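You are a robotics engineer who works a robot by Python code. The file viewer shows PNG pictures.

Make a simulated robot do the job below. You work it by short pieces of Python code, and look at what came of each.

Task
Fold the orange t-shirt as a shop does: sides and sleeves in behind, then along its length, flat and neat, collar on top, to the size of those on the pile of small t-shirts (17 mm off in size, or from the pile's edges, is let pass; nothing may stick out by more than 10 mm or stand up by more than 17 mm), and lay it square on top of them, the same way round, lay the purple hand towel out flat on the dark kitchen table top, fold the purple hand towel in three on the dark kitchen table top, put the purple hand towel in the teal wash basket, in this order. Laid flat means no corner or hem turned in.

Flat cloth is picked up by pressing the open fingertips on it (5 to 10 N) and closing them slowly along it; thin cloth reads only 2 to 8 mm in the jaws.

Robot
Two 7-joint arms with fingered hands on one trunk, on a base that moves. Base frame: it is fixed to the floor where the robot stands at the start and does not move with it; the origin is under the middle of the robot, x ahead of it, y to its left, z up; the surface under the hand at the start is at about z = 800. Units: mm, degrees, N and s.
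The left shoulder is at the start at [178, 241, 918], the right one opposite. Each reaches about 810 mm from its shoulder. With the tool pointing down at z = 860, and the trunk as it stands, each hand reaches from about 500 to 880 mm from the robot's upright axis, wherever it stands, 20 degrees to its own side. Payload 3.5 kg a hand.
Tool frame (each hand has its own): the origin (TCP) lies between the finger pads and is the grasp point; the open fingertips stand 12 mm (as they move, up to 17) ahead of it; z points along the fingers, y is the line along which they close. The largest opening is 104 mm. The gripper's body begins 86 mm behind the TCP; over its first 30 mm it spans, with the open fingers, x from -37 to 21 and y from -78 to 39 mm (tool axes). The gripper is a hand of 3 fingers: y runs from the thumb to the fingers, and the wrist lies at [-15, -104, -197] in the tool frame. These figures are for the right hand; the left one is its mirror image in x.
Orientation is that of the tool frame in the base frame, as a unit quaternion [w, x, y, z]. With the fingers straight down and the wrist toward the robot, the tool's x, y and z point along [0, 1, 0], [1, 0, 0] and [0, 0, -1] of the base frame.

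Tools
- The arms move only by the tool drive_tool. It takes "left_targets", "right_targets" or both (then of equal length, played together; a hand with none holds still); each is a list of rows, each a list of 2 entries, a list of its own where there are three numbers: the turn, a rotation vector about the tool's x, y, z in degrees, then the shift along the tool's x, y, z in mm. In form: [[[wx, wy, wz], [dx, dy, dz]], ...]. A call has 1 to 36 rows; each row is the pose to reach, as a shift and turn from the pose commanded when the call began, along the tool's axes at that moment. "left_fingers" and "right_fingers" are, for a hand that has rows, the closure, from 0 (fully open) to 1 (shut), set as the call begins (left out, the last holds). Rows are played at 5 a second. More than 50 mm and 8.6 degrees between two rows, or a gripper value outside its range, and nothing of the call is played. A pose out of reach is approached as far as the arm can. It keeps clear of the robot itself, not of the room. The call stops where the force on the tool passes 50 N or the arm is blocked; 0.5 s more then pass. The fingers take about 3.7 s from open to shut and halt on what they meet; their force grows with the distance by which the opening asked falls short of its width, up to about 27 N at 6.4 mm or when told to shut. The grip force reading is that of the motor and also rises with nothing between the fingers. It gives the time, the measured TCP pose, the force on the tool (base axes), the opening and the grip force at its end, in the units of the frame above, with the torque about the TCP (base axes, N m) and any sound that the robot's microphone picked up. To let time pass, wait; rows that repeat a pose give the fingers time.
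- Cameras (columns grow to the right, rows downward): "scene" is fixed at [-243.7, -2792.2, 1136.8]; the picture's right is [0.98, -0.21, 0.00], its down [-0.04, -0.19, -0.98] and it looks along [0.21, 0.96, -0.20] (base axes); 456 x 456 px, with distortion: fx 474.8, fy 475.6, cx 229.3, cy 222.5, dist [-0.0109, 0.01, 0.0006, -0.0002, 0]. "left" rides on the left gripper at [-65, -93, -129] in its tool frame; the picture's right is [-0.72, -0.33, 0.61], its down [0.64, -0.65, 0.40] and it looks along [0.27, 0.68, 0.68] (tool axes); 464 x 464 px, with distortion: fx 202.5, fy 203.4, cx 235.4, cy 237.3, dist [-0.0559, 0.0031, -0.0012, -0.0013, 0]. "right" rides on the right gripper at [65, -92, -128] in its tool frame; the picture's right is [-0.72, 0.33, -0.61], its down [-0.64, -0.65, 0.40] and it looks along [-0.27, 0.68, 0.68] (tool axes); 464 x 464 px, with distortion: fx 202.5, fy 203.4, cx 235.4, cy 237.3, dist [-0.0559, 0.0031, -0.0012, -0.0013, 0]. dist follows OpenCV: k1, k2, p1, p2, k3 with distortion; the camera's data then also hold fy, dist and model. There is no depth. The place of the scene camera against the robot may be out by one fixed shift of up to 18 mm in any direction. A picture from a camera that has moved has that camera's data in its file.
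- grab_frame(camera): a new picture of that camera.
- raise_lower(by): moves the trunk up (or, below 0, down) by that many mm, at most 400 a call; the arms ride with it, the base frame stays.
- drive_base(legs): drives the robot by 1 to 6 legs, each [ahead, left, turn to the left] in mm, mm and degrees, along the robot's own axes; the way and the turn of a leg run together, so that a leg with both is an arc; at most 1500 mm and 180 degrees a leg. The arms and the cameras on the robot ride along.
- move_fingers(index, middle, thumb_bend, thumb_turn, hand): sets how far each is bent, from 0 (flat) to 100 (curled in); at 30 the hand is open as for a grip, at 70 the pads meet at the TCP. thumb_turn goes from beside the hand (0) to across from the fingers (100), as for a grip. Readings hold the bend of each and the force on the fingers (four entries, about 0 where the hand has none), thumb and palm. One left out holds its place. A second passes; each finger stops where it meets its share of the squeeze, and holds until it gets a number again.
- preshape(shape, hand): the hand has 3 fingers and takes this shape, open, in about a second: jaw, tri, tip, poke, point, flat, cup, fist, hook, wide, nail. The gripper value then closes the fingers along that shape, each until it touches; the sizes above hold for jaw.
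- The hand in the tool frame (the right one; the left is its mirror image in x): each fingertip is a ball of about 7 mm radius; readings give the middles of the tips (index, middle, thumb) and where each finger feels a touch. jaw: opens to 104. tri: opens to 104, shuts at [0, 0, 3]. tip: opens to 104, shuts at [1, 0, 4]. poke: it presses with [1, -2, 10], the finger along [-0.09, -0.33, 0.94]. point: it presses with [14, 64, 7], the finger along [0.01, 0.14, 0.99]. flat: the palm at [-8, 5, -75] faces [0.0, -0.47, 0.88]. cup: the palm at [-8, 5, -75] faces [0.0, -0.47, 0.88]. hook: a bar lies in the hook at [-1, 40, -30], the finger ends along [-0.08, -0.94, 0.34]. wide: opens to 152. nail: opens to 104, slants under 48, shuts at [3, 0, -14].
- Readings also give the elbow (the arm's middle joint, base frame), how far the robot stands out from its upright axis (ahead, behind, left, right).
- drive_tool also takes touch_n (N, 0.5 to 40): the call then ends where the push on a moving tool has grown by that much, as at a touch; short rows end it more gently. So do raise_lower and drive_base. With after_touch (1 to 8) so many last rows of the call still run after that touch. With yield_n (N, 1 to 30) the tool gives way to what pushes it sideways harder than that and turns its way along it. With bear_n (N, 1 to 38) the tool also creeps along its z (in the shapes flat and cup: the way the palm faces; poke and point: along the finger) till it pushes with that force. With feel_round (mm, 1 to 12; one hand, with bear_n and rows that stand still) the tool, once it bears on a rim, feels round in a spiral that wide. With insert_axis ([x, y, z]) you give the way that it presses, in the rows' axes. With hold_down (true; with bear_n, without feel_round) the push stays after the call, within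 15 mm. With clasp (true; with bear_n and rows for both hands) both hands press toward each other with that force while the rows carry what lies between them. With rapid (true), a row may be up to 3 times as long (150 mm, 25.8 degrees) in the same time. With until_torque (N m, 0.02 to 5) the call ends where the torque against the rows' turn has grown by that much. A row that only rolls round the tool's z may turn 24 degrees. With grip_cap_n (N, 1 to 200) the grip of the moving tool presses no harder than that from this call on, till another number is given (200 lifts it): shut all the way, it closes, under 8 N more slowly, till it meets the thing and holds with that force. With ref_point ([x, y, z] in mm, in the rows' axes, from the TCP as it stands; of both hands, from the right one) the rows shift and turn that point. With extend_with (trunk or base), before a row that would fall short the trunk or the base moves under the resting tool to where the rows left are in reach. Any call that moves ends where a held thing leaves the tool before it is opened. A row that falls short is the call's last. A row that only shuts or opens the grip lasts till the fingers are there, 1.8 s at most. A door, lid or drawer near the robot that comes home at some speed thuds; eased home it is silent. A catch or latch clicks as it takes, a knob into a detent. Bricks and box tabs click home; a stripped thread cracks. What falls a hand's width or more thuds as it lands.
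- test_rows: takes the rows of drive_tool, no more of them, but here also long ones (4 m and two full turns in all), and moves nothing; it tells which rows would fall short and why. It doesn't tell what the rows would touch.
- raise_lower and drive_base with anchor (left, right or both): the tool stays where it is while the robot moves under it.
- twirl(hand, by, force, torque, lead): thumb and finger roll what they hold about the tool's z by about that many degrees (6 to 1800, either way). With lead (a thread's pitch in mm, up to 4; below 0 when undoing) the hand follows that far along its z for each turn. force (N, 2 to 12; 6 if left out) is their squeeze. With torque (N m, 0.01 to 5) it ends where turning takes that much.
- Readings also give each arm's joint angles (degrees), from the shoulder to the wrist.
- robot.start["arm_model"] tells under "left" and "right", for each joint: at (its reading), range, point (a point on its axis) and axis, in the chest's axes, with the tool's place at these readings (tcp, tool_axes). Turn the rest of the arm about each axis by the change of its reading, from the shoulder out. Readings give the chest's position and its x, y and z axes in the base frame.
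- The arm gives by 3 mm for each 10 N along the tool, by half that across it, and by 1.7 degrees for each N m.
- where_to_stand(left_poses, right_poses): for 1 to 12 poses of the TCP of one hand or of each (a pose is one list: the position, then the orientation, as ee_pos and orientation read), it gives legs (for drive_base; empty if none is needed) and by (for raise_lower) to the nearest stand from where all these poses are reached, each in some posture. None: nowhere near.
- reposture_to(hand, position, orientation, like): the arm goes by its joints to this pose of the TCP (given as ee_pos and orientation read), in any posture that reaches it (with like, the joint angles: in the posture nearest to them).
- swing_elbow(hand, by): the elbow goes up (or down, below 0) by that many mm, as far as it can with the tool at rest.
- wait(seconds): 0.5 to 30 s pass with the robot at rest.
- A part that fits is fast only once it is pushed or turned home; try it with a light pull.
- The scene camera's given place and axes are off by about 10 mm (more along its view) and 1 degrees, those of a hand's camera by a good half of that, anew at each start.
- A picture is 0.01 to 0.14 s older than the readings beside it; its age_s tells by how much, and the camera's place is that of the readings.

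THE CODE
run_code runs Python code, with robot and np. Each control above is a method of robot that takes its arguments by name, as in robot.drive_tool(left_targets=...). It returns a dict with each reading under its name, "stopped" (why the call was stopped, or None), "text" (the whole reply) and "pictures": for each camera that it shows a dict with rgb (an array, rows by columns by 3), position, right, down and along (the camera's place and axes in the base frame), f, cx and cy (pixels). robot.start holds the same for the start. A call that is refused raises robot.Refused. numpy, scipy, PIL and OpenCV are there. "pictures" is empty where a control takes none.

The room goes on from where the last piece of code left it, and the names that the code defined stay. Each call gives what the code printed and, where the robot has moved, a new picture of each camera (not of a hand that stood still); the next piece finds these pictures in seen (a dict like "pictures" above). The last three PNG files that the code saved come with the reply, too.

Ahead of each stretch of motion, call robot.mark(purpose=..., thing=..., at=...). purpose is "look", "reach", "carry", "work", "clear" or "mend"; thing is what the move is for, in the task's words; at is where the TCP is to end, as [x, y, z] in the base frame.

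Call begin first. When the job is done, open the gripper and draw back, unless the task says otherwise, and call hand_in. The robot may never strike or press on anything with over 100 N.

Request:
begin()

```text
The code runs in /workdir/runs/start0.
time_s: 0.0
left_ee_pos: [446.7, 374.3, 1031.8]
left_orientation: [0.001, 0.708, 0.706, 0.002]
left_wrist_force: [0.0, 0.0, 0.0]
left_ft_torque: [0.0, 0.0, 0.0]
left_width: 103.6
left_gripper_force: 0.0
left_shape: jaw
left_bend: [30.0, 30.0, 30.0, 97.0]
left_finger forces: [0.1, 0.0, 0.0, 0.1, 0.0, 0.0]
left_fingertips: [[-6.0, 58.1, 3.1], [10.8, 59.1, 4.2], [-0.6, -59.2, 1.9]]
left_joint angles: [161.8, 74.2, -70.3, 109.7, 102.3, -115.1, 38.5]
left_elbow: [247.0, 523.0, 1002.0]
right_ee_pos: [553.5, -74.6, 1120.7]
right_orientation: [0.0, 0.707, 0.707, 0.0]
right_wrist_force: [0.0, 0.0, 0.0]
right_ft_torque: [0.0, 0.0, 0.0]
right_width: 103.6
right_gripper_force: 0.1
right_shape: jaw
right_bend: [30.0, 30.0, 30.0, 97.0]
right_finger forces: [0.0, 0.1, 0.1, 0.1, 0.0, 0.1]
right_fingertips: [[5.8, 58.0, 2.4], [-11.4, 59.9, 3.4], [-0.2, -58.5, 1.6]]
right_joint angles: [162.5, 15.1, -73.1, 70.8, 92.3, -111.0, 57.4]
right_elbow: [379.0, -293.0, 1139.0]
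trunk travel left (down, up): [-21.0, 733.0]
robot x, y, heading: [-1.8, 1.4, -0.2]
stands out: [630.0, 240.0, 590.0, 370.0]
chest position: [160.1, -0.0, 926.9]
chest axes: [[0.8957, 0.0, -0.4446], [0.0, 1.0, 0.0], [0.4446, 0.0, 0.8957]]
at 0 s; pictures: scene, right, left
```

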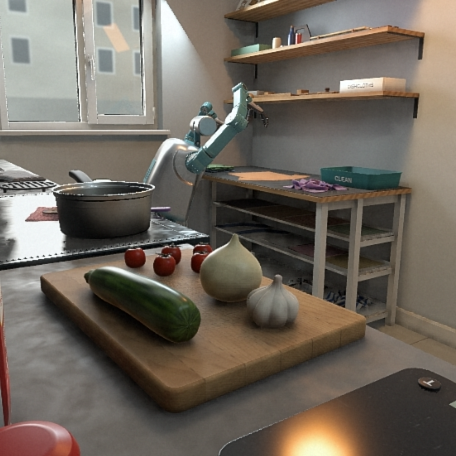

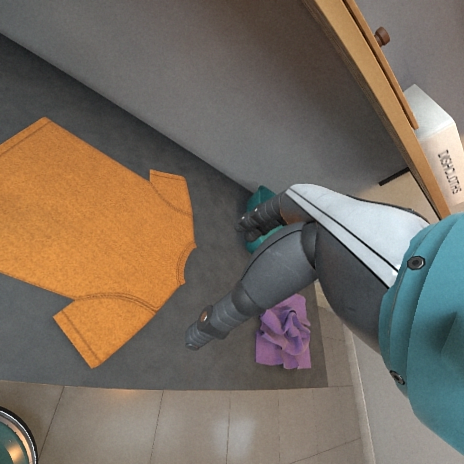

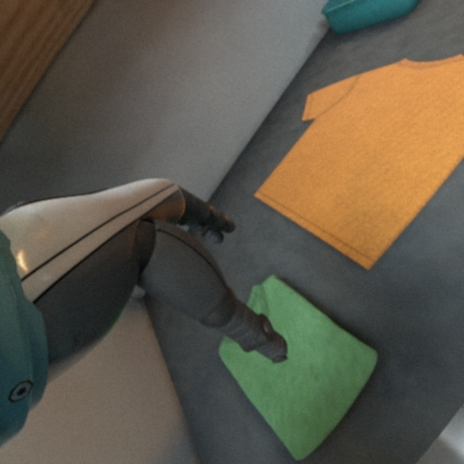

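```python
import numpy as np, cv2, json
from PIL import Image
print(robot.start.keys())
P=robot.start['pictures']
for k,v in P.items():
    print(k,{a:(b if a!='rgb' else b.shape) for a,b in v.items()})
print(json.dumps(robot.start['arm_model'],default=str))
for k,v in P.items():
    Image.fromarray(v['rgb']).resize((v['rgb'].shape[1]*3,v['rgb'].shape[0]*3),Image.LANCZOS).save(f's_{k}.png')
```

```text
dict_keys(['stopped', 'text', 'time_s', 'left_ee_pos', 'left_orientation', 'left_wrist_force', 'left_ft_torque', 'left_width', 'left_gripper_force', 'left_shape', 'left_bend', 'left_finger forces', 'left_fingertips', 'left_joint angles', 'left_elbow', 'right_ee_pos', 'right_orientation', 'right_wrist_force', 'right_ft_torque', 'right_width', 'right_gripper_force', 'right_shape', 'right_bend', 'right_finger forces', 'right_fingertips', 'right_joint angles', 'right_elbow', 'trunk travel left (down, up)', 'robot x, y, heading', 'stands out', 'chest position', 'chest axes', 'pictures', 'arm_model'])
scene {'position': array([ -243.7, -2792.2,  1136.8]), 'right': array([ 0.9768, -0.2143,  0.    ]), 'down': array([-0.0425, -0.194 , -0.9801]), 'along': array([ 0.21  ,  0.9573, -0.1986]), 'f': 474.8, 'cx': 229.3, 'cy': 222.5, 'fy': 475.6, 'dist': array([-0.0109,  0.01  ,  0.0006, -0.0002,  0.    ]), 'model': 'radial', 'age_s': 0.066, 'rgb': (456, 456, 3)}
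right {'position': array([ 461.4,   -9.2, 1249.6]), 'right': array([ 0.3263, -0.7184,  0.6142]), 'down': array([-0.6526, -0.6413, -0.4035]), 'along': array([ 0.6838, -0.2693, -0.6782]), 'f': 202.5, 'cx': 235.4, 'cy': 237.3, 'fy': 203.4, 'dist': array([-0.0559,  0.0031, -0.0012, -0.0013,  0.    ]), 'model': 'radial', 'age_s': 0.045, 'rgb': (464, 464, 3)}
left {'position': array([ 352.7,  310.3, 1159.8]), 'right': array([-0.3261, -0.7179, -0.615 ]), 'down': array([-0.6498,  0.6428, -0.4057]), 'along': array([ 0.6865,  0.2673, -0.6761]), 'f': 202.5, 'cx': 235.4, 'cy': 237.3, 'fy': 203.4, 'dist': array([-0.0559,  0.0031, -0.0012, -0.0013,  0.    ]), 'model': 'radial', 'age_s': 0.037, 'rgb': (464, 464, 3)}
{"left": {"at": [161.85, 74.16, -70.3, 109.67, 102.33, -115.08, 38.5], "range": [[-66.0, 170.0], [-23.0, 147.0], [-147.0, 147.0], [2.0, 144.0], [-164.0, 164.0], [-115.0, 115.0], [-172.0, 172.0]], "point": [[20.0, 173.5, 0.0], [20.0, 240.5, 0.0], [27.7, 327.6, 23.5], [44.6, 523.3, 106.0], [40.7, 496.4, 195.6], [28.5, 389.3, 351.2], [77.7, 389.3, 326.7]], "axis": [[0.0, -1.0, 0.0], [-0.9502, 0.0, 0.3115], [-0.085, -0.962, -0.2594], [0.9956, -0.092, 0.0149], [0.0646, 0.5659, -0.822], [-0.2782, -0.7808, -0.5594], [-0.8954, 0.0, 0.4453]], "slides": [false, false, false, false, false, false, false], "tcp": [210.1, 374.3, 221.4], "tool_axes": [[0.0012, 1.0, 0.0025], [0.8945, -0.0022, 0.4471], [0.4471, 0.0017, -0.8945]]}, "right": {"at": [162.48, 15.15, -73.09, 70.81, 92.26, -111.03, 57.35], "range": [[-66.0, 170.0], [-23.0, 147.0], [-147.0, 147.0], [2.0, 144.0], [-164.0, 164.0], [-115.0, 115.0], [-172.0, 172.0]], "point": [[20.0, -173.5, 0.0], [20.0, -240.5, 0.0], [46.3, -264.2, 83.3], [101.8, -292.8, 287.0], [103.1, -238.6, 363.3], [85.1, -89.7, 478.8], [134.2, -89.7, 454.2]], "axis":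 [[0.0, -1.0, 0.0], [0.9536, 0.0, -0.301], [0.2905, -0.2613, 0.9205], [-0.9353, -0.2808, 0.2155], [-0.0954, 0.7863, 0.6105], [0.3774, -0.5389, 0.7531], [0.894, 0.0, -0.448]], "slides": [false, false, false, false, false, false, false], "tcp": [266.3, -74.6, 348.5], "tool_axes": [[-0.0003, 1.0, -0.0006], [0.8959, 0.0005, 0.4444], [0.4444, -0.0004, -0.8959]]}}
at 0 s; pictures: s_scene.png, s_right.png, s_left.png
```

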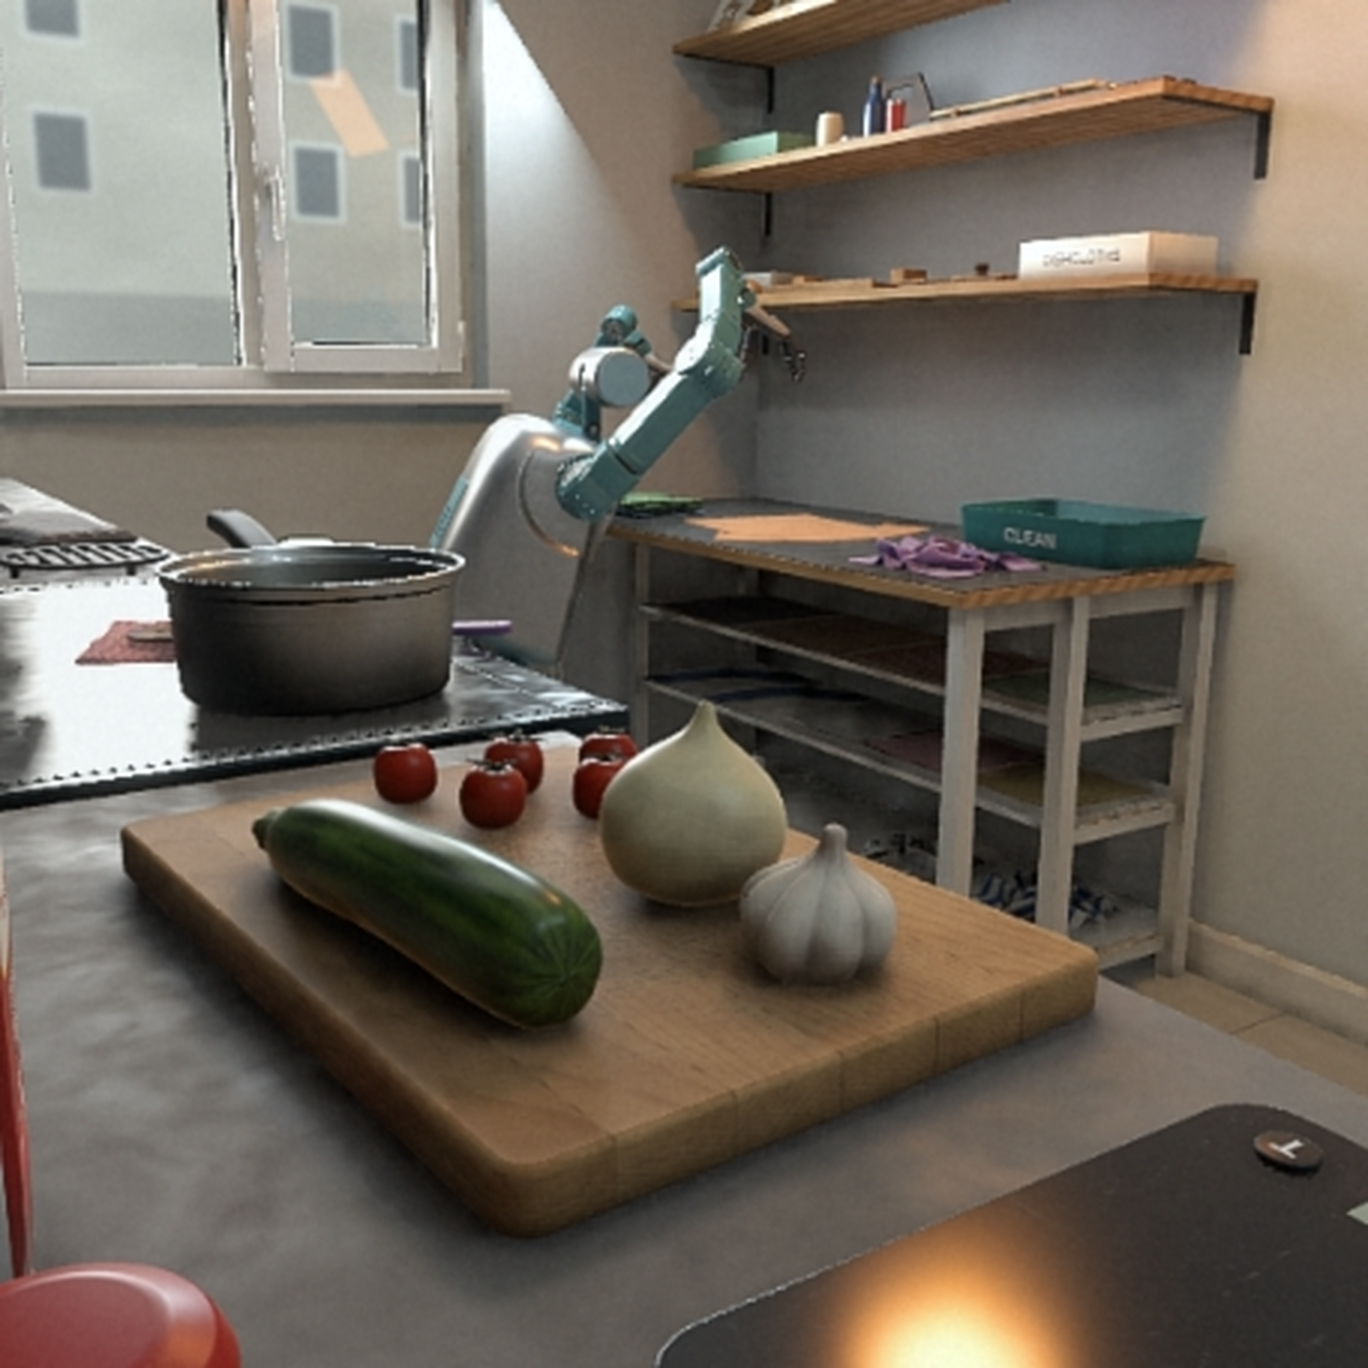

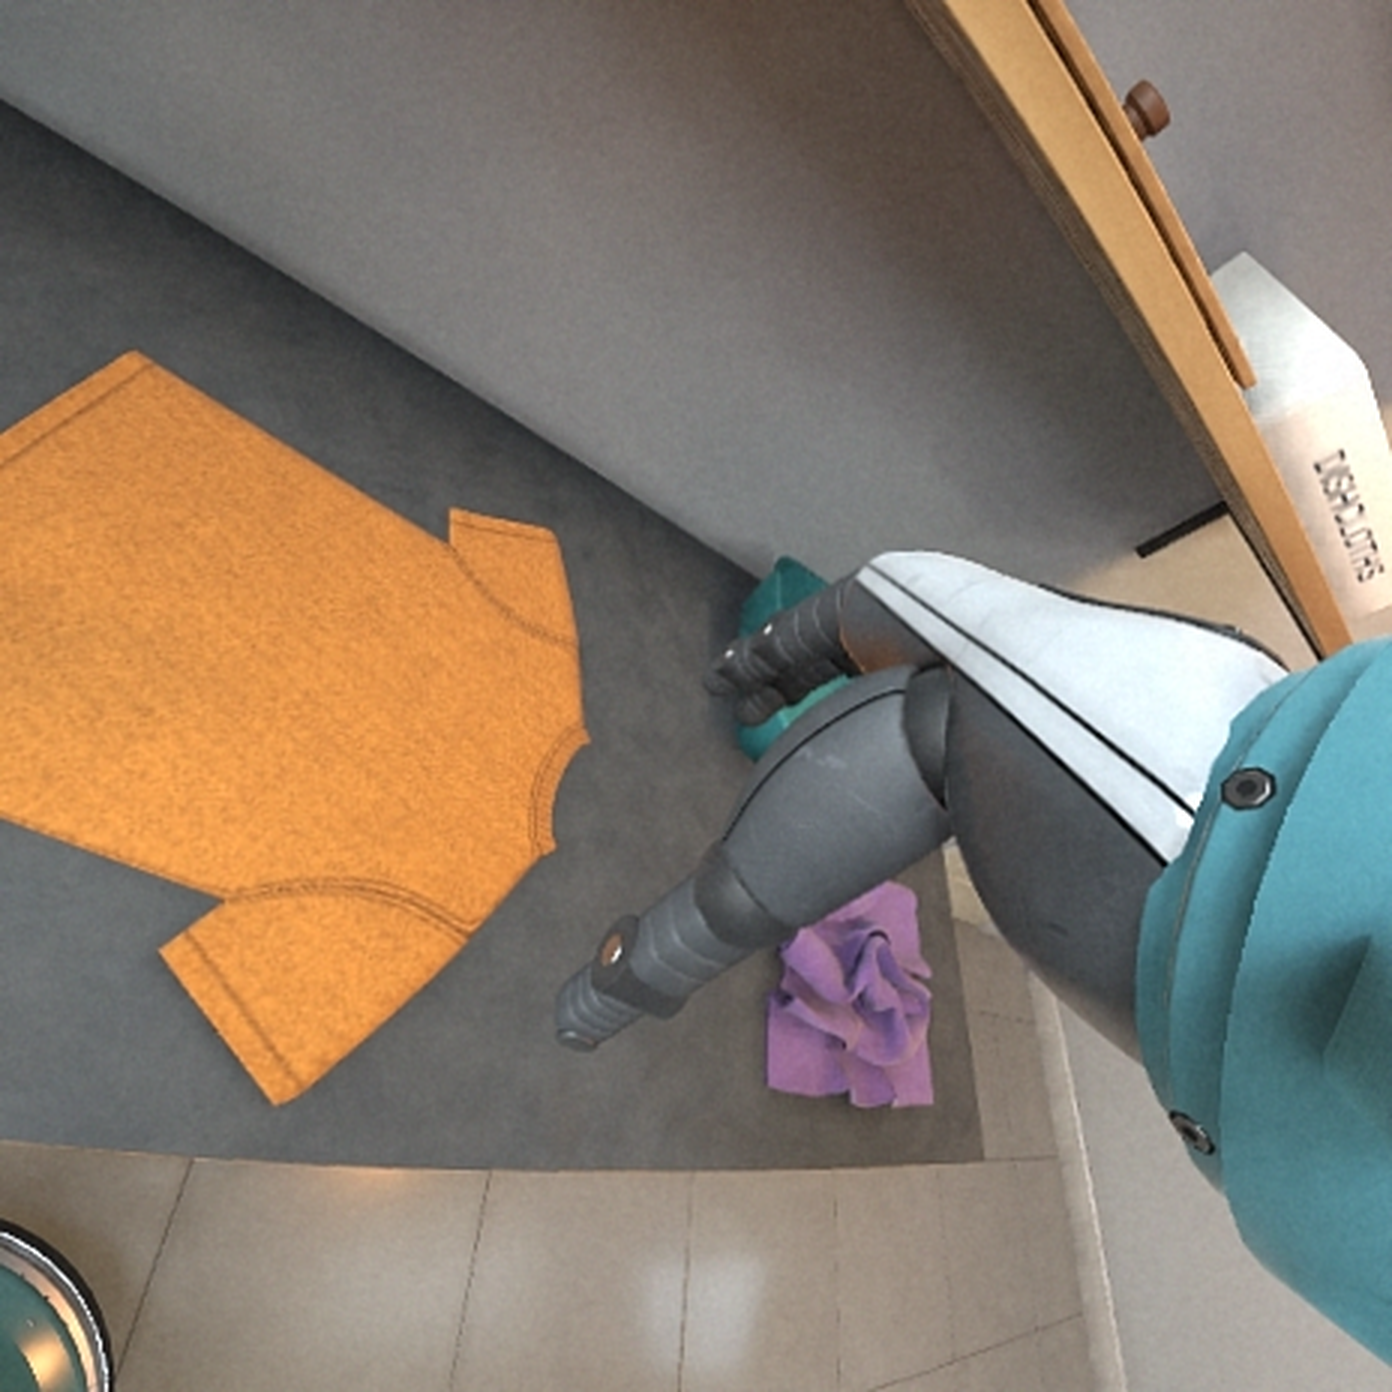

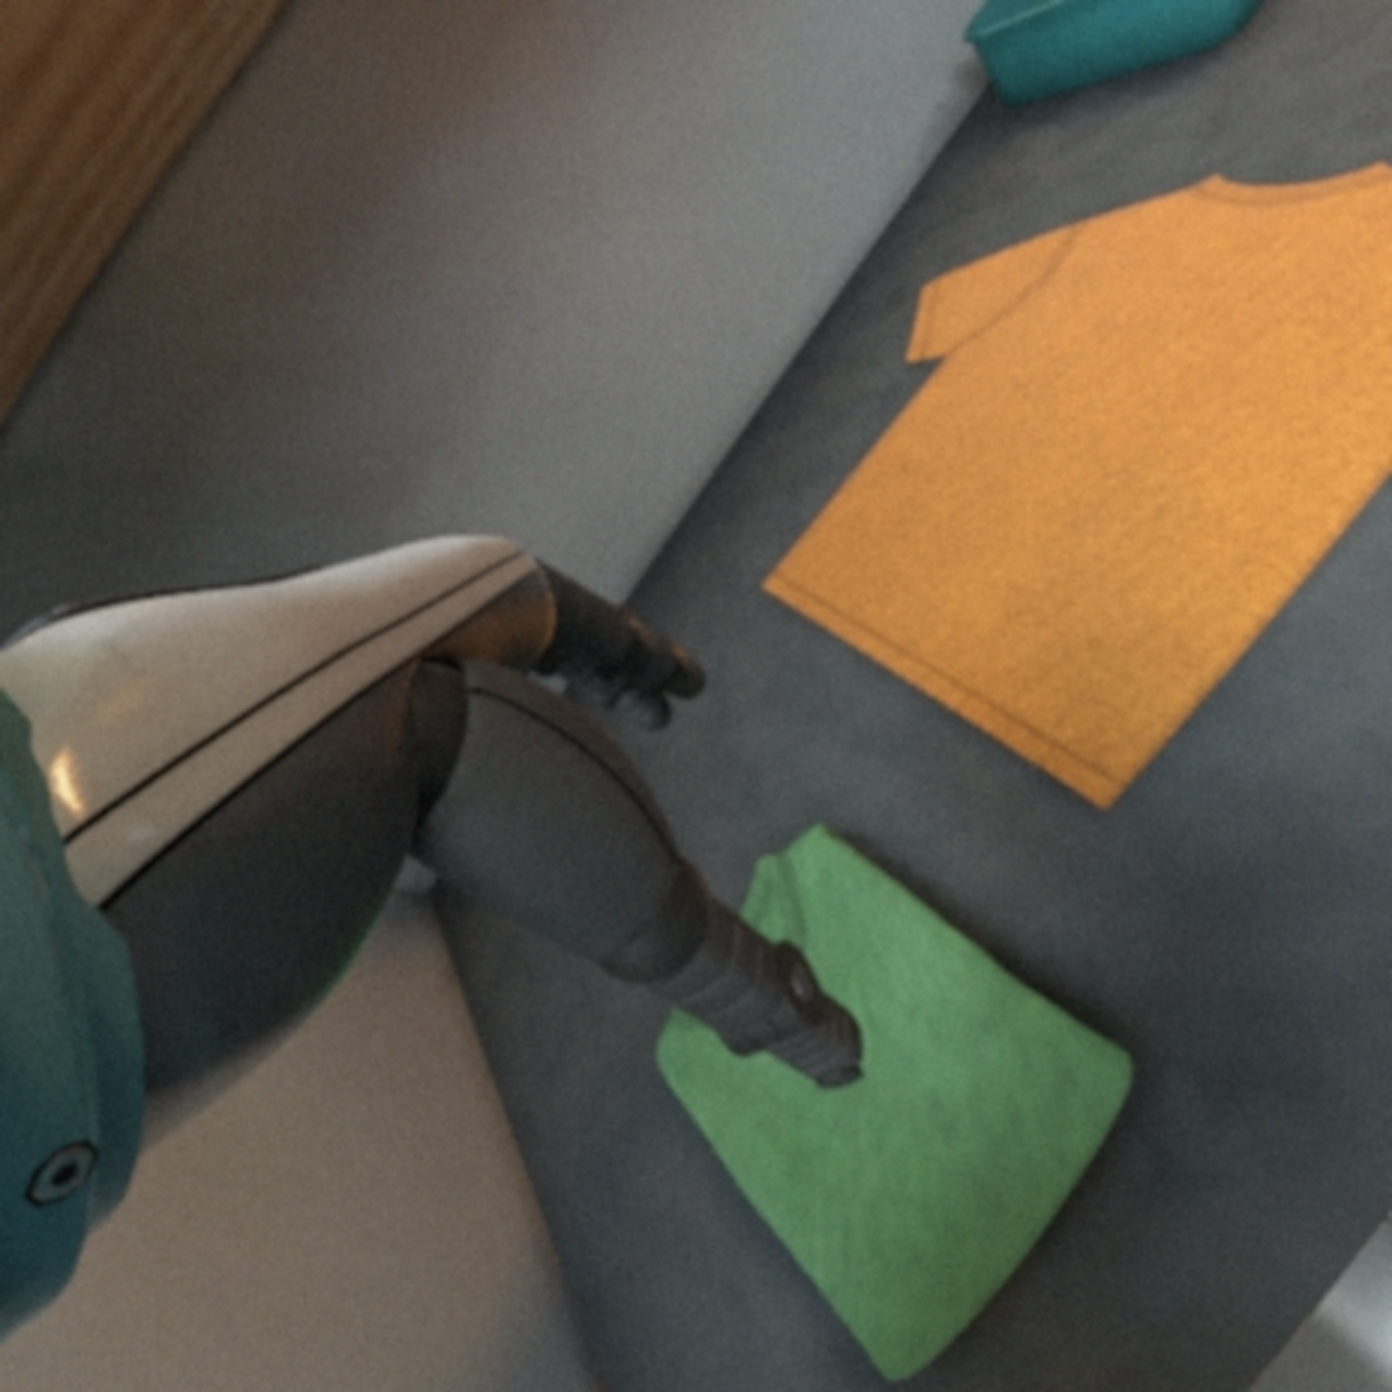

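```python
from scipy.spatial.transform import Rotation as Rot
def proj(cam,pts):
    pts=np.asarray(pts,float); d=pts-np.array(cam['position'])
    x=d@np.array(cam['right']); y=d@np.array(cam['down']); z=d@np.array(cam['along'])
    zz=np.where(z>1,z,np.nan)
    a=x/zz;b=y/zz; r2=a*a+b*b
    k1,k2,p1,p2,k3=cam['dist']
    rad=1+k1*r2+k2*r2*r2+k3*r2**3
    ad=a*rad+2*p1*a*b+p2*(r2+2*a*a); bd=b*rad+p1*(r2+2*b*b)+2*p2*a*b
    u=cam['f']*ad+cam['cx']; v=cam['fy']*bd+cam['cy']
    u=np.where(r2<5,u,np.nan)
    return np.stack([u,v],-1)
def ray(cam,uv):
    K=np.array([[cam['f'],0,cam['cx']],[0,cam['fy'],cam['cy']],[0,0,1]])
    p=cv2.undistortPointsIter(np.array(uv,float).reshape(-1,1,2),K,np.array(cam['dist'],float),None,None,(3,100,1e-9)).reshape(-1,2)
    d=p[:,:1]*np.array(cam['right'])+p[:,1:]*np.array(cam['down'])+np.array(cam['along'])
    return d/np.linalg.norm(d,axis=1,keepdims=True)
def hit(cam,uv,z=800):
    d=ray(cam,uv); o=np.array(cam['position'])
    return o+d*((z-o[2])/d[:,2:3])
def tri(obs):
    A=np.zeros((3,3));b=np.zeros(3)
    for cam,uv in obs:
        d=ray(cam,[uv])[0];o=np.array(cam['position']);M=np.eye(3)-np.outer(d,d);A+=M;b+=M@o
    p=np.linalg.solve(A,b)
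    return p,[np.round(proj(c,p)-np.array(uv),1) for c,uv in obs]
def ortho(cam,xr=(200,1050),yr=(-1100,750),z=800,s=1.0,grid=100,name=None):
    # picture: up = +x, left = +y
    xs=np.arange(xr[1],xr[0],-1/s); ys=np.arange(yr[1],yr[0],-1/s)
    Y,X=np.meshgrid(ys,xs)
    uv=proj(cam,np.stack([X,Y,np.full_like(X,z)],-1))
    uv=np.nan_to_num(uv,nan=-10).astype(np.float32)
    im=cv2.remap(cam['rgb'],uv[...,0],uv[...,1],cv2.INTER_CUBIC,borderValue=0)
    if grid:
        ov=im.copy()
        for x in range(int(np.ceil(xr[0]/grid)*grid),int(xr[1])+1,grid):
            r=int(round((xr[1]-x)*s)); cv2.line(ov,(0,r),(im.shape[1],r),(255,255,255),1)
        for y in range(int(np.ceil(yr[0]/grid)*grid),int(yr[1])+1,grid):
            c=int(round((yr[1]-y)*s)); cv2.line(ov,(c,0),(c,im.shape[0]),(255,255,255),1)
        im=cv2.addWeighted(im,0.7,ov,0.3,0)
        for x in range(int(np.ceil(xr[0]/grid)*grid),int(xr[1])+1,grid):
            r=int(round((xr[1]-x)*s)); cv2.putText(im,str(x),(2,r-2),0,0.45,(255,255,0),1,cv2.LINE_AA)
        for y in range(int(np.ceil(yr[0]/grid)*grid),int(yr[1])+1,grid):
            c=int(round((yr[1]-y)*s)); cv2.putText(im,str(y),(c+2,12),0,0.45,(0,255,255),1,cv2.LINE_AA)
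    if name: Image.fromarray(im).save(name)
    return im
ortho(P['left'],s=0.85,name='o_l.png');ortho(P['right'],s=0.85,name='o_r.png')
print(tri([(P['left'],(765/3-.33,586/3-.33)),(P['right'],(136/3-.33,351/3-.33))]))
print(tri([(P['left'],(907/3-.33,361/3-.33)),(P['right'],(451/3-.33,508/3-.33))]))
print(tri([(P['left'],(1219/3-.33,175/3-.33)),(P['right'],(589/3-.33,742/3-.33))]))
print(tri([(P['left'],(1383/3-.33,163/3-.33)),(P['right'],(554/3-.33,850/3-.33))]))
```

```text
(array([777.86742824, 346.48086002, 815.1973845 ]), [array([-1.4, -0.7]), array([-0.4,  1.9])])
(array([863.2363034 , 124.29200763, 822.27867717]), [array([-1.5, -0.7]), array([-0.5,  1.7])])
(array([761.89325883, -94.76009766, 821.88683142]), [array([-3.2, -0.9]), array([-0.8,  2.6])])
(array([ 665.90630338, -118.94328795,  818.98701348]), [array([-3.8, -0.6]), array([-0.8,  2.7])])
at 0 s; pictures: o_l.png, o_r.png
```

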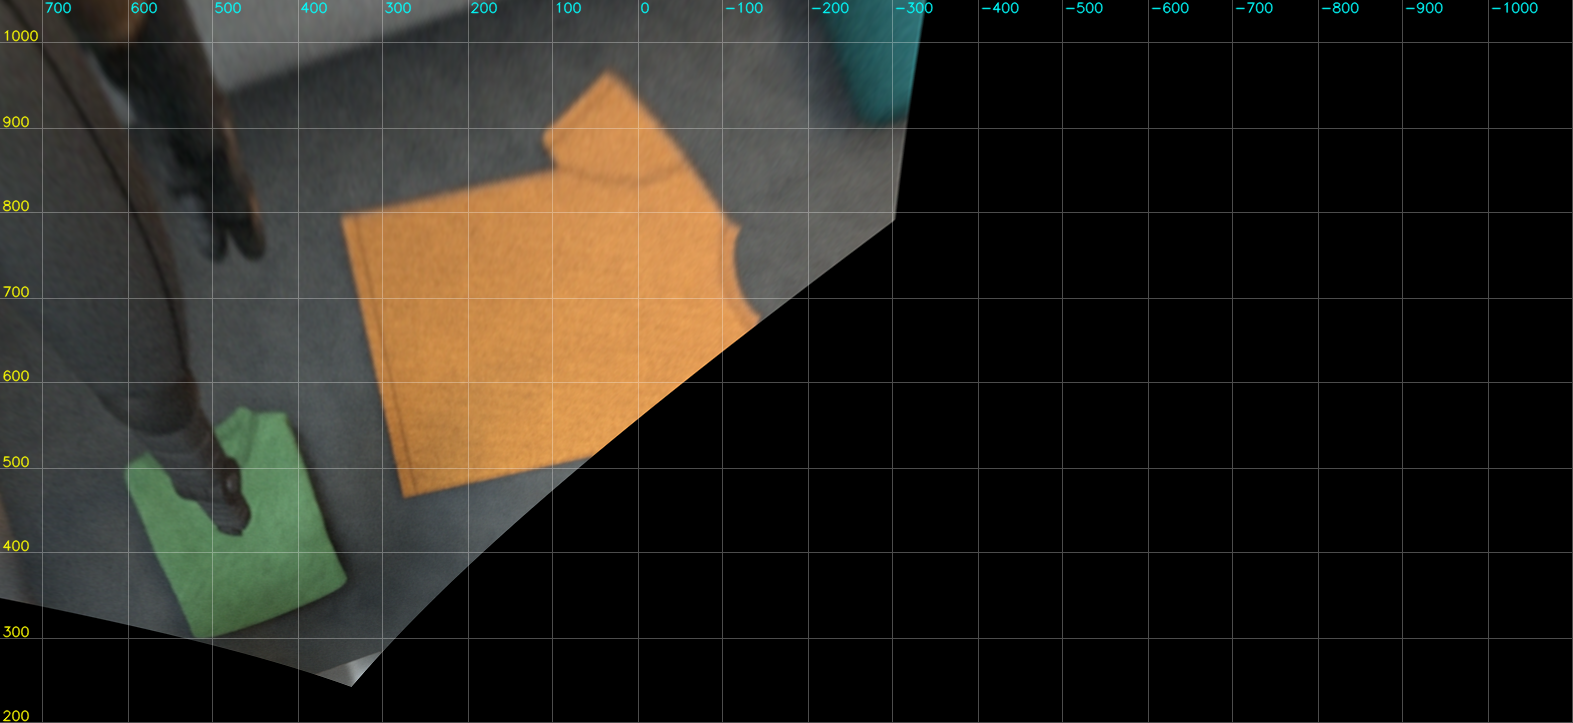

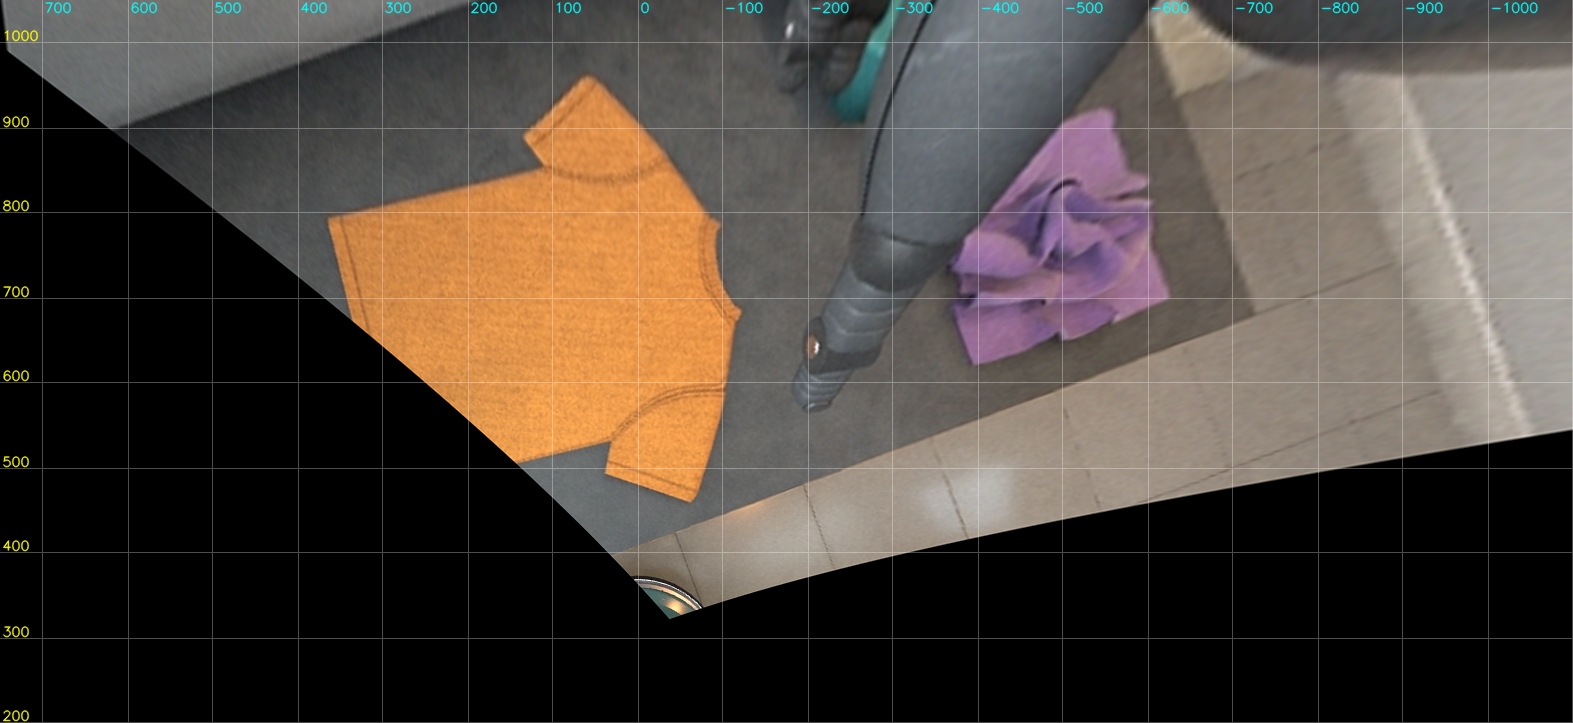

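```python
def grab(cam,n=6):
    fs=[]
    for i in range(n):
        r=robot.grab_frame(camera=cam); c=r['pictures'][cam]; fs.append(c['rgb'].astype(np.float32))
    c=dict(c); c['rgb']=np.clip(np.mean(fs,0)+.5,0,255).astype(np.uint8); return c
r=robot.grab_frame(camera='left'); print(r.keys()); print(r['text'])
L0=grab('left');R0=grab('right');S0=grab('scene')
def crop(cam,box,k=6,name='c.png',gamma=1.0):
    im=cam['rgb'][box[1]:box[3],box[0]:box[2]]
    im=(255*(im/255.)**gamma).astype(np.uint8)
    Image.fromarray(im).resize((im.shape[1]*k,im.shape[0]*k),Image.BICUBIC).save(name)
crop(L0,(200,260,400,464),5,'c1.png',0.8)
crop(R0,(100,160,260,330),6,'c2.png',0.9)
crop(S0,(190,140,420,215),7,'c3.png',0.8)
```

```text
dict_keys(['stopped', 'text', 'taken', 'pictures'])
taken
at 0 s; pictures: c1.png, c2.png, c3.png
```

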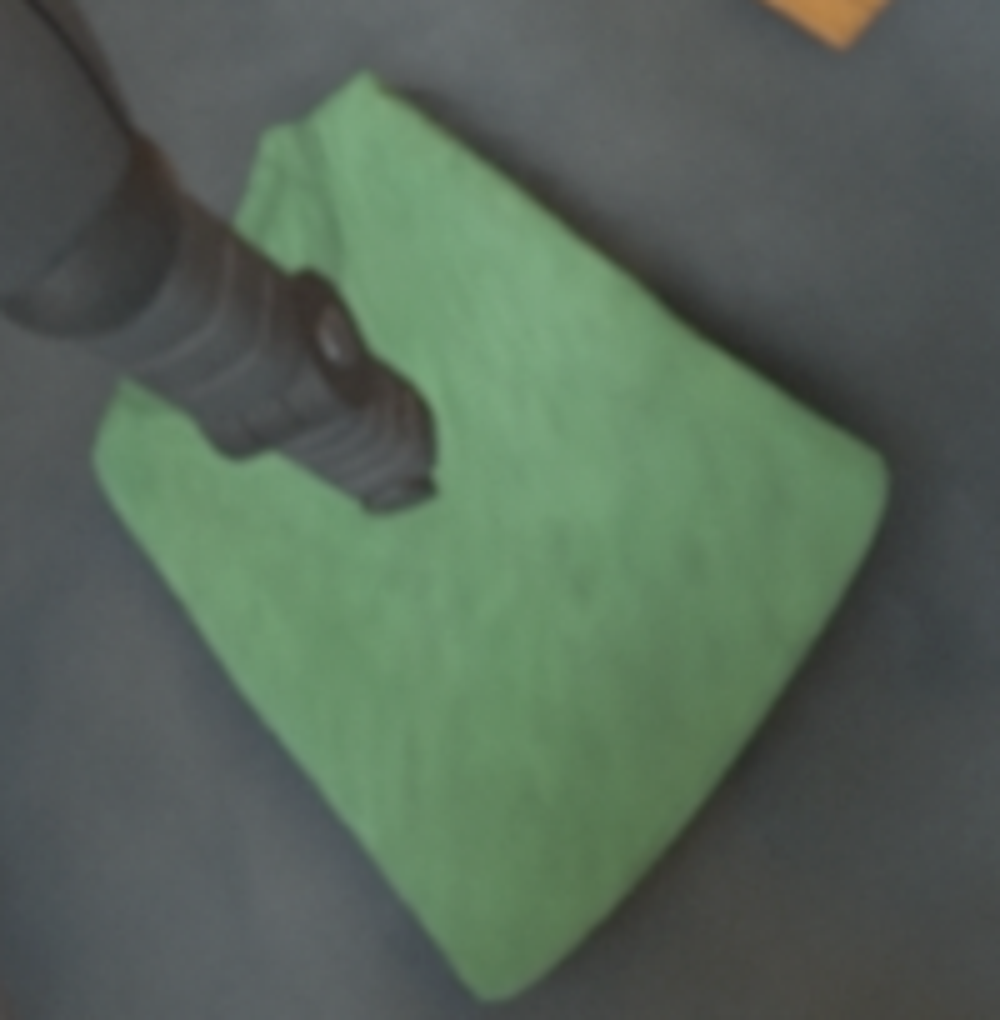

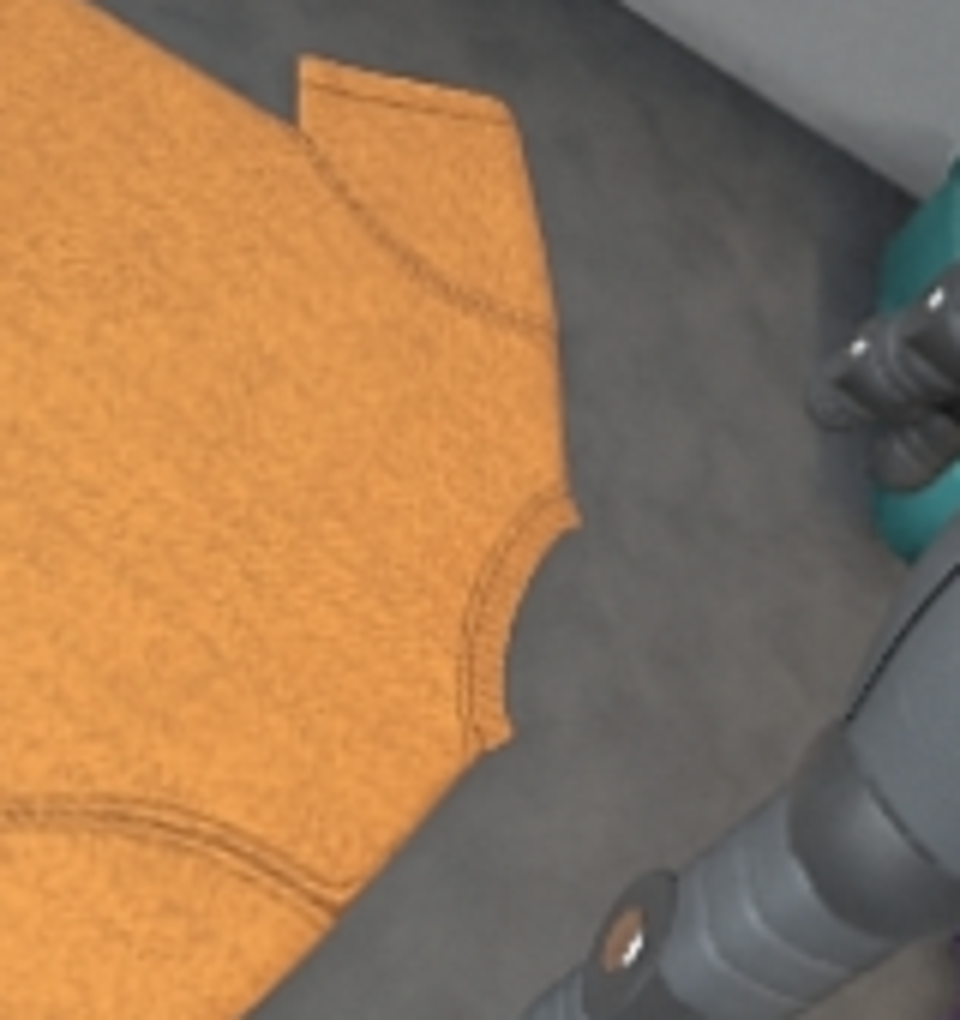

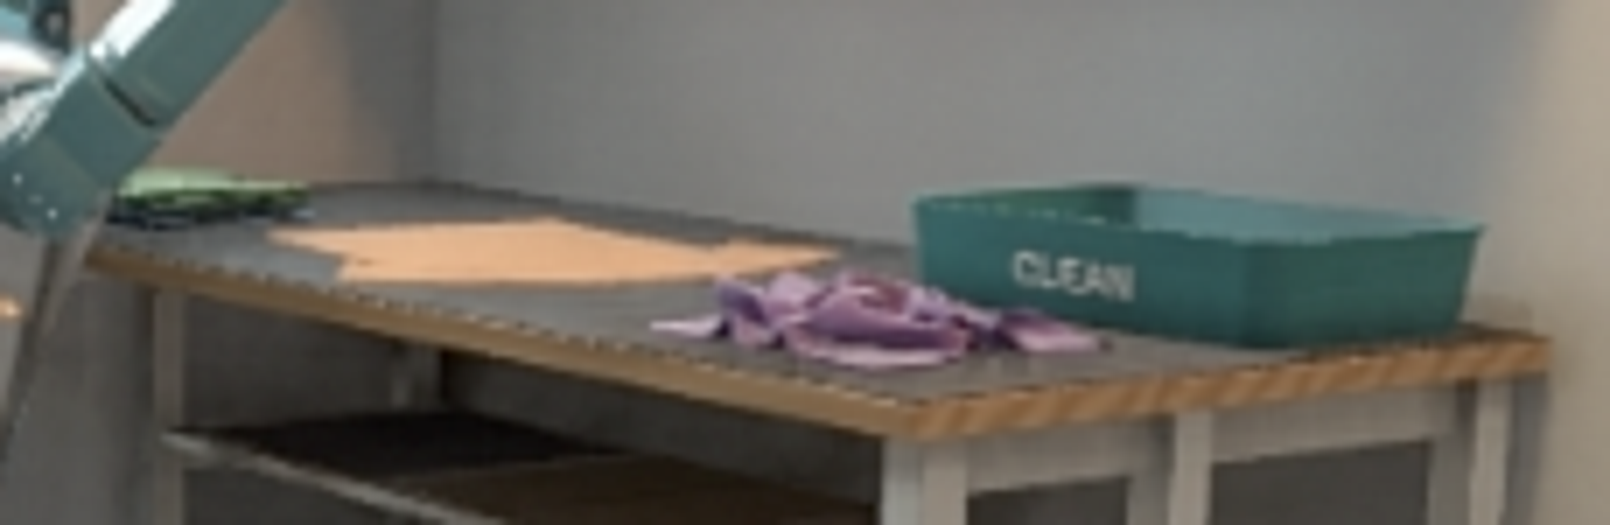

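```python
np.set_printoptions(precision=1,suppress=True,linewidth=160)
def p3(u,v): return (u/3-1/3,v/3-1/3)
fe=hit(R0,[p3(10,1143),p3(400,1166),p3(700,1171),p3(983,1160)]); print('front',fe)
print('front L',hit(L0,[p3(1388,1218),p3(1255,1388)]))
print('right edge',hit(R0,[p3(983,1160),p3(945,860)]))
print('wall R',hit(R0,[p3(5,100),p3(400,345),p3(750,572)]))
print('wall L',hit(L0,[p3(630,600),p3(800,350),p3(980,100)]))
print('left edge L',hit(L0,[p3(440,910),p3(510,1120),p3(590,1380)]))
TH=np.radians(20.3)
nn=np.array([np.cos(TH),np.sin(TH),0]);tt=np.array([-np.sin(TH),np.cos(TH),0])
def nt(p): p=np.asarray(p); return np.stack([p@nn,p@tt,p[...,2]],-1)
print(nt(fe)); print(nt(hit(L0,[p3(1388,1218),p3(1255,1388)])))
print(nt(hit(R0,[p3(5,100),p3(400,345),p3(750,572)])),nt(hit(L0,[p3(630,600),p3(800,350),p3(980,100)])))
print(nt(hit(L0,[p3(440,910),p3(510,1120),p3(590,1380)])),nt(hit(R0,[p3(983,1160),p3(945,860)])))
# shelf front right corner
print('scene table corners',nt(hit(S0,[p3(962,595),p3(1233,565),p3(757,497)])))
p,e=tri([(S0,p3(1150,275)),(R0,p3(1350,640))]);print(nt(p),e)
p,e=tri([(S0,p3(983,268)),(R0,p3(1148,108))]);print('knob',nt(p),e)
p,e=tri([(S0,p3(1245,352)),(R0,p3(1140,553))]);print('bracket',nt(p),e)
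p,e=tri([(S0,p3(1020,242)),(R0,p3(1245,253))]);print('box',nt(p),e)
```

```text
front [[ 397.3   27.2  800. ]
 [ 461.8 -142.   800. ]
 [ 538.8 -351.2  800. ]
 [ 679.4 -724.1  800. ]]
front L [[284.1 301.4 800. ]
 [257.  376.9 800. ]]
right edge [[ 679.4 -724.1  800. ]
 [1012.8 -609.4  800. ]]
wall R [[ 900.   617.3  800. ]
 [1014.5  294.4  800. ]
 [1174.  -151.8  800. ]]
wall L [[ 936.8  475.2  800. ]
 [1056.7  149.6  800. ]
 [1177.  -209.1  800. ]]
left edge L [[768.9 848.2 800. ]
 [519.1 766.5 800. ]
 [346.8 721.9 800. ]]
[[ 382.1 -112.3  800. ]
 [ 383.9 -293.4  800. ]
 [ 383.5 -516.4  800. ]
 [ 386.  -914.8  800. ]]
[[371.  184.1 800. ]
 [371.8 264.3 800. ]]
[[1058.3  266.7  800. ]
 [1053.7  -75.9  800. ]
 [1048.4 -549.6  800. ]] [[1043.5  120.7  800. ]
 [1043.  -226.3  800. ]
 [1031.3 -604.5  800. ]]
[[1015.4  528.8  800. ]
 [ 752.8  538.8  800. ]
 [ 575.8  556.7  800. ]] [[ 386.  -914.8  800. ]
 [ 738.5 -922.9  800. ]]
scene table corners [[ 386.2 -873.6  800. ]
 [1075.4 -865.9  800. ]
 [1231.4  883.2  800. ]]
[ 800.9 -863.1 1299.2] [array([0. , 2.3]), array([ 5.1, -1.7])]
knob [ 880.4 -382.9 1340.4] [array([0.2, 2.5]), array([ 9.2, -8.3])]
bracket [1033.6 -887.2 1175.1] [array([-0.3,  2.1]), array([ 3. , -1.5])]
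box [ 870.2 -494.4 1365.2] [array([0.5, 5.5]), array([ 19.1, -12.9])]
at 0 s; pictures: none, as the robot has not moved
```

```python
from scipy.optimize import least_squares
AM=robot.start['arm_model']
def Rdown(yaw,tilt=0,pitch=0):
    # yaw: heading of tool y (deg); tilt: turn about tool y; pitch: turn about tool x
    R0_=np.array([[0,1,0],[1,0,0],[0,0,-1.]]).T
    return Rot.from_euler('z',yaw,degrees=True).as_matrix()@R0_@Rot.from_euler('y',tilt,degrees=True).as_matrix()@Rot.from_euler('x',pitch,degrees=True).as_matrix()
def quat(R): q=Rot.from_matrix(R).as_quat(); return [q[3],q[0],q[1],q[2]]
def q2R(q): return Rot.from_quat([q[1],q[2],q[3],q[0]]).as_matrix()
def pose(p,R): return [float(a) for a in list(p)+quat(R)]
def fk(h,q):
    m=AM[h]; R=np.eye(3); t=np.zeros(3); pts=[]
    for i in range(7):
        a=np.array(m['axis'][i]);a=a/np.linalg.norm(a); p=np.array(m['point'][i])
        pts.append(R@p+t)
        Ri=Rot.from_rotvec(a*np.radians(q[i]-m['at'][i])).as_matrix()
        t=R@(p-Ri@p)+t; R=R@Ri
    return R@np.array(m['tcp'])+t, R@np.array(m['tool_axes']).T, np.array(pts)
# wall corner from the scene camera
d=ray(S0,[(252.0,150)])[0];o=S0['position'];s=(1050-o@nn)/(d@nn);print('wall corner',nt(o+s*d))
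for yaw in (13.5,):
  for dy in (0,45,90):
    Lp=[pose([780,335,812],Rdown(yaw-dy)),pose([650,305,815],Rdown(yaw-dy))]
    Rp=[pose([915,85,812],Rdown(yaw+dy)),pose([630,15,815],Rdown(yaw+dy))]
    print(dy,'far',robot.where_to_stand(left_poses=Lp,right_poses=Rp)['text'])
    Lp=[pose([480,270,812],Rdown(yaw-dy)),pose([620,300,815],Rdown(yaw-dy))]
    Rp=[pose([490,-15,812],Rdown(yaw+dy)),pose([770,55,815],Rdown(yaw+dy))]
    print(dy,'near',robot.where_to_stand(left_poses=Lp,right_poses=Rp)['text'])
```

```text
wall corner [1050.   630.   948.4]
0 far legs: [[150.0, 0.0, 0.0], [0.0, 0.0, 15.0]]
by: 100.0
0 near legs: [[75.0, -150.0, 0.0], [0.0, 0.0, 30.0]]
by: 0.0
45 far legs: [[225.0, 150.0, 0.0], [0.0, 0.0, 15.0]]
by: 200.0
45 near legs: [[225.0, 75.0, 0.0], [0.0, 0.0, 15.0]]
by: 300.0
90 far legs: None
by: None
90 near legs: [[300.0, 0.0, 0.0], [0.0, 0.0, 15.0]]
by: 300.0
at 0 s; pictures: scene
```

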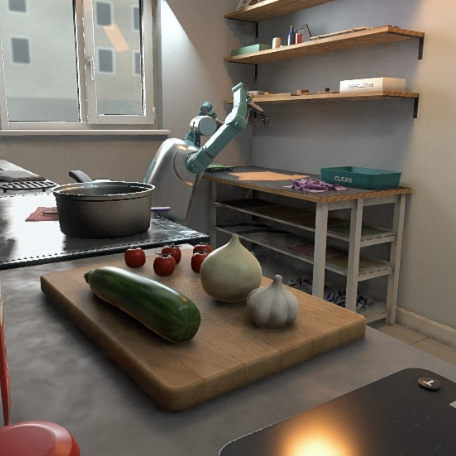

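```python
def hity(cam,uv,y):
    d=ray(cam,uv);o=np.array(cam['position']);return o+d*((y-o[1])/d[:,1:2])
print('TCP R in scene',proj(S0,[553.5,-74.6,1120.7])*3,'shoulder',proj(S0,[178,-241,918])*3)
print(hity(S0,[p3(610,520),p3(590,560),p3(560,660),p3(430,545)],-100))
for z in (200,300,400): print(z,hit(R0,[p3(3,1220),p3(70,1270),p3(112,1385)],z))
def chestT(r): return np.array(r['chest position']),np.array(r['chest axes']).T
CH=chestT(robot.start)
def ik(h,p,R,CH,q0=None,n=1):
    c,A=CH; pc=A.T@(np.array(p)-c); Rc=A.T@R
    rg=np.array(AM[h]['range']); best=None
    seeds=[np.array(q0 if q0 is not None else AM[h]['at'],float),np.array([60,70,-70,80,60,-20,0.]),np.array([110,50,-70,70,80,-60,30.])]
    for s in seeds[:max(n,1)]:
        s=np.clip(s,rg[:,0]+1,rg[:,1]-1)
        def f(q):
            t,Rr,_=fk(h,q); return np.r_[t-pc,300*Rot.from_matrix(Rr@Rc.T).as_rotvec(),0.002*(q-s)]
        o=least_squares(f,s,bounds=(rg[:,0],rg[:,1]),max_nfev=60)
        e=np.linalg.norm(o.fun[:6])
        if best is None or e<best[0]: best=(e,o.x)
        if e<1: break
    _,_,pts=fk(h,best[1])
    return best[0],best[1],c+A@pts[3]
import time
t0=time.time()
for dy in (0,30,60,90):
    out=[]
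    for x in (350,400,450,500,600,700,750,800,850):
        e,q,el=ik('right',[x,-140,812],Rdown(dy),CH,n=3); out.append(f'{x}:{e:.0f}')
    print(dy,out)
print(time.time()-t0)
```

```text
TCP R in scene [788.7 387.1] shoulder [613.3 502.2]
[[ 192.5 -100.   874.1]
 [ 152.9 -100.   798.4]
 [  91.8 -100.   606.1]
 [-147.9 -100.   834.6]]
200 [[ 254.3   29.1  200. ]
 [ 241.7  -57.   200. ]
 [ 172.2 -163.6  200. ]]
300 [[ 274.    25.4  300. ]
 [ 262.6  -52.5  300. ]
 [ 199.8 -148.9  300. ]]
400 [[ 293.8   21.8  400. ]
 [ 283.5  -47.9  400. ]
 [ 227.3 -134.2  400. ]]
0 ['350:76', '400:51', '450:21', '500:0', '600:0', '700:0', '750:0', '800:0', '850:0']
30 ['350:84', '400:52', '450:18', '500:0', '600:0', '700:0', '750:0', '800:0', '850:12']
60 ['350:61', '400:25', '450:0', '500:0', '600:0', '700:0', '750:0', '800:6', '850:45']
90 ['350:22', '400:0', '450:0', '500:0', '600:0', '700:0', '750:9', '800:49', '850:89']
4.428105115890503
at 0 s; pictures: none, as the robot has not moved
```

```python
ST={'r':robot.start}
HIST=[('start','left',L0),('start','right',R0)]
def brief(r,keys=('ee_pos','wrist_force','width','gripper_force','finger forces','elbow','joint angles')):
    print('stopped:',r.get('stopped'),'t',r.get('time_s'),'base',r.get('robot x, y, heading'),'chest',r.get('chest position'))
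    for h in('left','right'):
        print(' ',h,' | '.join(f"{k} {r.get(h+'_'+k)}" for k in keys))
def upd(r,show=True):
    ST['r']=r
    if show: brief(r)
    return r
def NT(n,t,z=0): return n*nn+t*tt+np.array([0,0,z])
def leg_to(n,t,hd=20.3):
    x,y,h=ST['r']['robot x, y, heading']; d=NT(n,t)[:2]-np.array([x,y]); th=np.radians(hd-h); a=np.radians(h)+th/2
    k=1 if abs(th)<1e-6 else (th/2)/np.sin(th/2)
    return [float(k*(d[0]*np.cos(a)+d[1]*np.sin(a))),float(k*(-d[0]*np.sin(a)+d[1]*np.cos(a))),float(hd-h)]
lg=leg_to(-40,-80);print(lg)
robot.mark(purpose='reach',thing='orange t-shirt',at=[535,33,1120])
r=upd(robot.drive_base(legs=[lg])); print(r['text'])
```

```text
[-23.72441745542323, -88.0022810053471, 20.5]
stopped: None t 1.6 base [-7.8, -88.5, 20.7] chest [142.2, -33.5, 926.9]
  left ee_pos [279.1, 417.6, 1031.9] | wrist_force [0.4, 0.9, -0.6] | width 103.6 | gripper_force 0.0 | finger forces [0.0, 0.0, 0.1, 0.0, 0.0, 0.0] | elbow [40.0, 487.0, 1002.0] | joint angles [161.8, 74.2, -70.3, 109.7, 102.3, -115.1, 38.5]
  right ee_pos [536.8, 34.9, 1120.6] | wrist_force [-0.1, 0.1, 0.3] | width 103.6 | gripper_force 0.1 | finger forces [0.0, 0.1, 0.0, 0.1, 0.0, 0.0] | elbow [450.0, -231.0, 1139.0] | joint angles [162.5, 15.1, -73.1, 70.8, 92.3, -111.0, 57.3]
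time_s: 1.6
left_ee_pos: [279.1, 417.6, 1031.9]
left_orientation: [0.0, 0.571, 0.821, 0.002]
left_wrist_force: [0.4, 0.9, -0.6]
left_ft_torque: [-0.12, 0.0, -0.06]
left_width: 103.6
left_gripper_force: 0.0
left_shape: jaw
left_bend: [30.0, 30.0, 30.0, 97.0]
left_finger forces: [0.0, 0.0, 0.1, 0.0, 0.0, 0.0]
left_fingertips: [[-6.0, 58.1, 3.1], [10.8, 59.1, 4.2], [-0.6, -59.2, 1.9]]
left_joint angles: [161.8, 74.2, -70.3, 109.7, 102.3, -115.1, 38.5]
left_elbow: [40.0, 487.0, 1002.0]
right_ee_pos: [536.8, 34.9, 1120.6]
right_orientation: [0.0, 0.569, 0.822, 0.0]
right_wrist_force: [-0.1, 0.1, 0.3]
right_ft_torque: [-0.01, 0.01, -0.01]
right_width: 103.6
right_gripper_force: 0.1
right_shape: jaw
right_bend: [30.0, 30.0, 30.0, 97.0]
right_finger forces: [0.0, 0.1, 0.0, 0.1, 0.0, 0.0]
right_fingertips: [[5.8, 58.0, 2.4], [-11.4, 59.9, 3.4], [-0.2, -58.5, 1.6]]
right_joint angles: [162.5, 15.1, -73.1, 70.8, 92.3, -111.0, 57.3]
right_elbow: [450.0, -231.0, 1139.0]
trunk travel left (down, up): [-21.0, 733.0]
robot x, y, heading: [-7.8, -88.5, 20.7]
stands out: [630.0, 240.0, 590.0, 370.0]
chest position: [142.2, -33.5, 926.9]
chest axes: [[0.8386, 0.3147, -0.4447], [-0.3513, 0.9363, 0.0001], [0.4164, 0.1561, 0.8957]]
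at 2 s; pictures: scene, right, left
```

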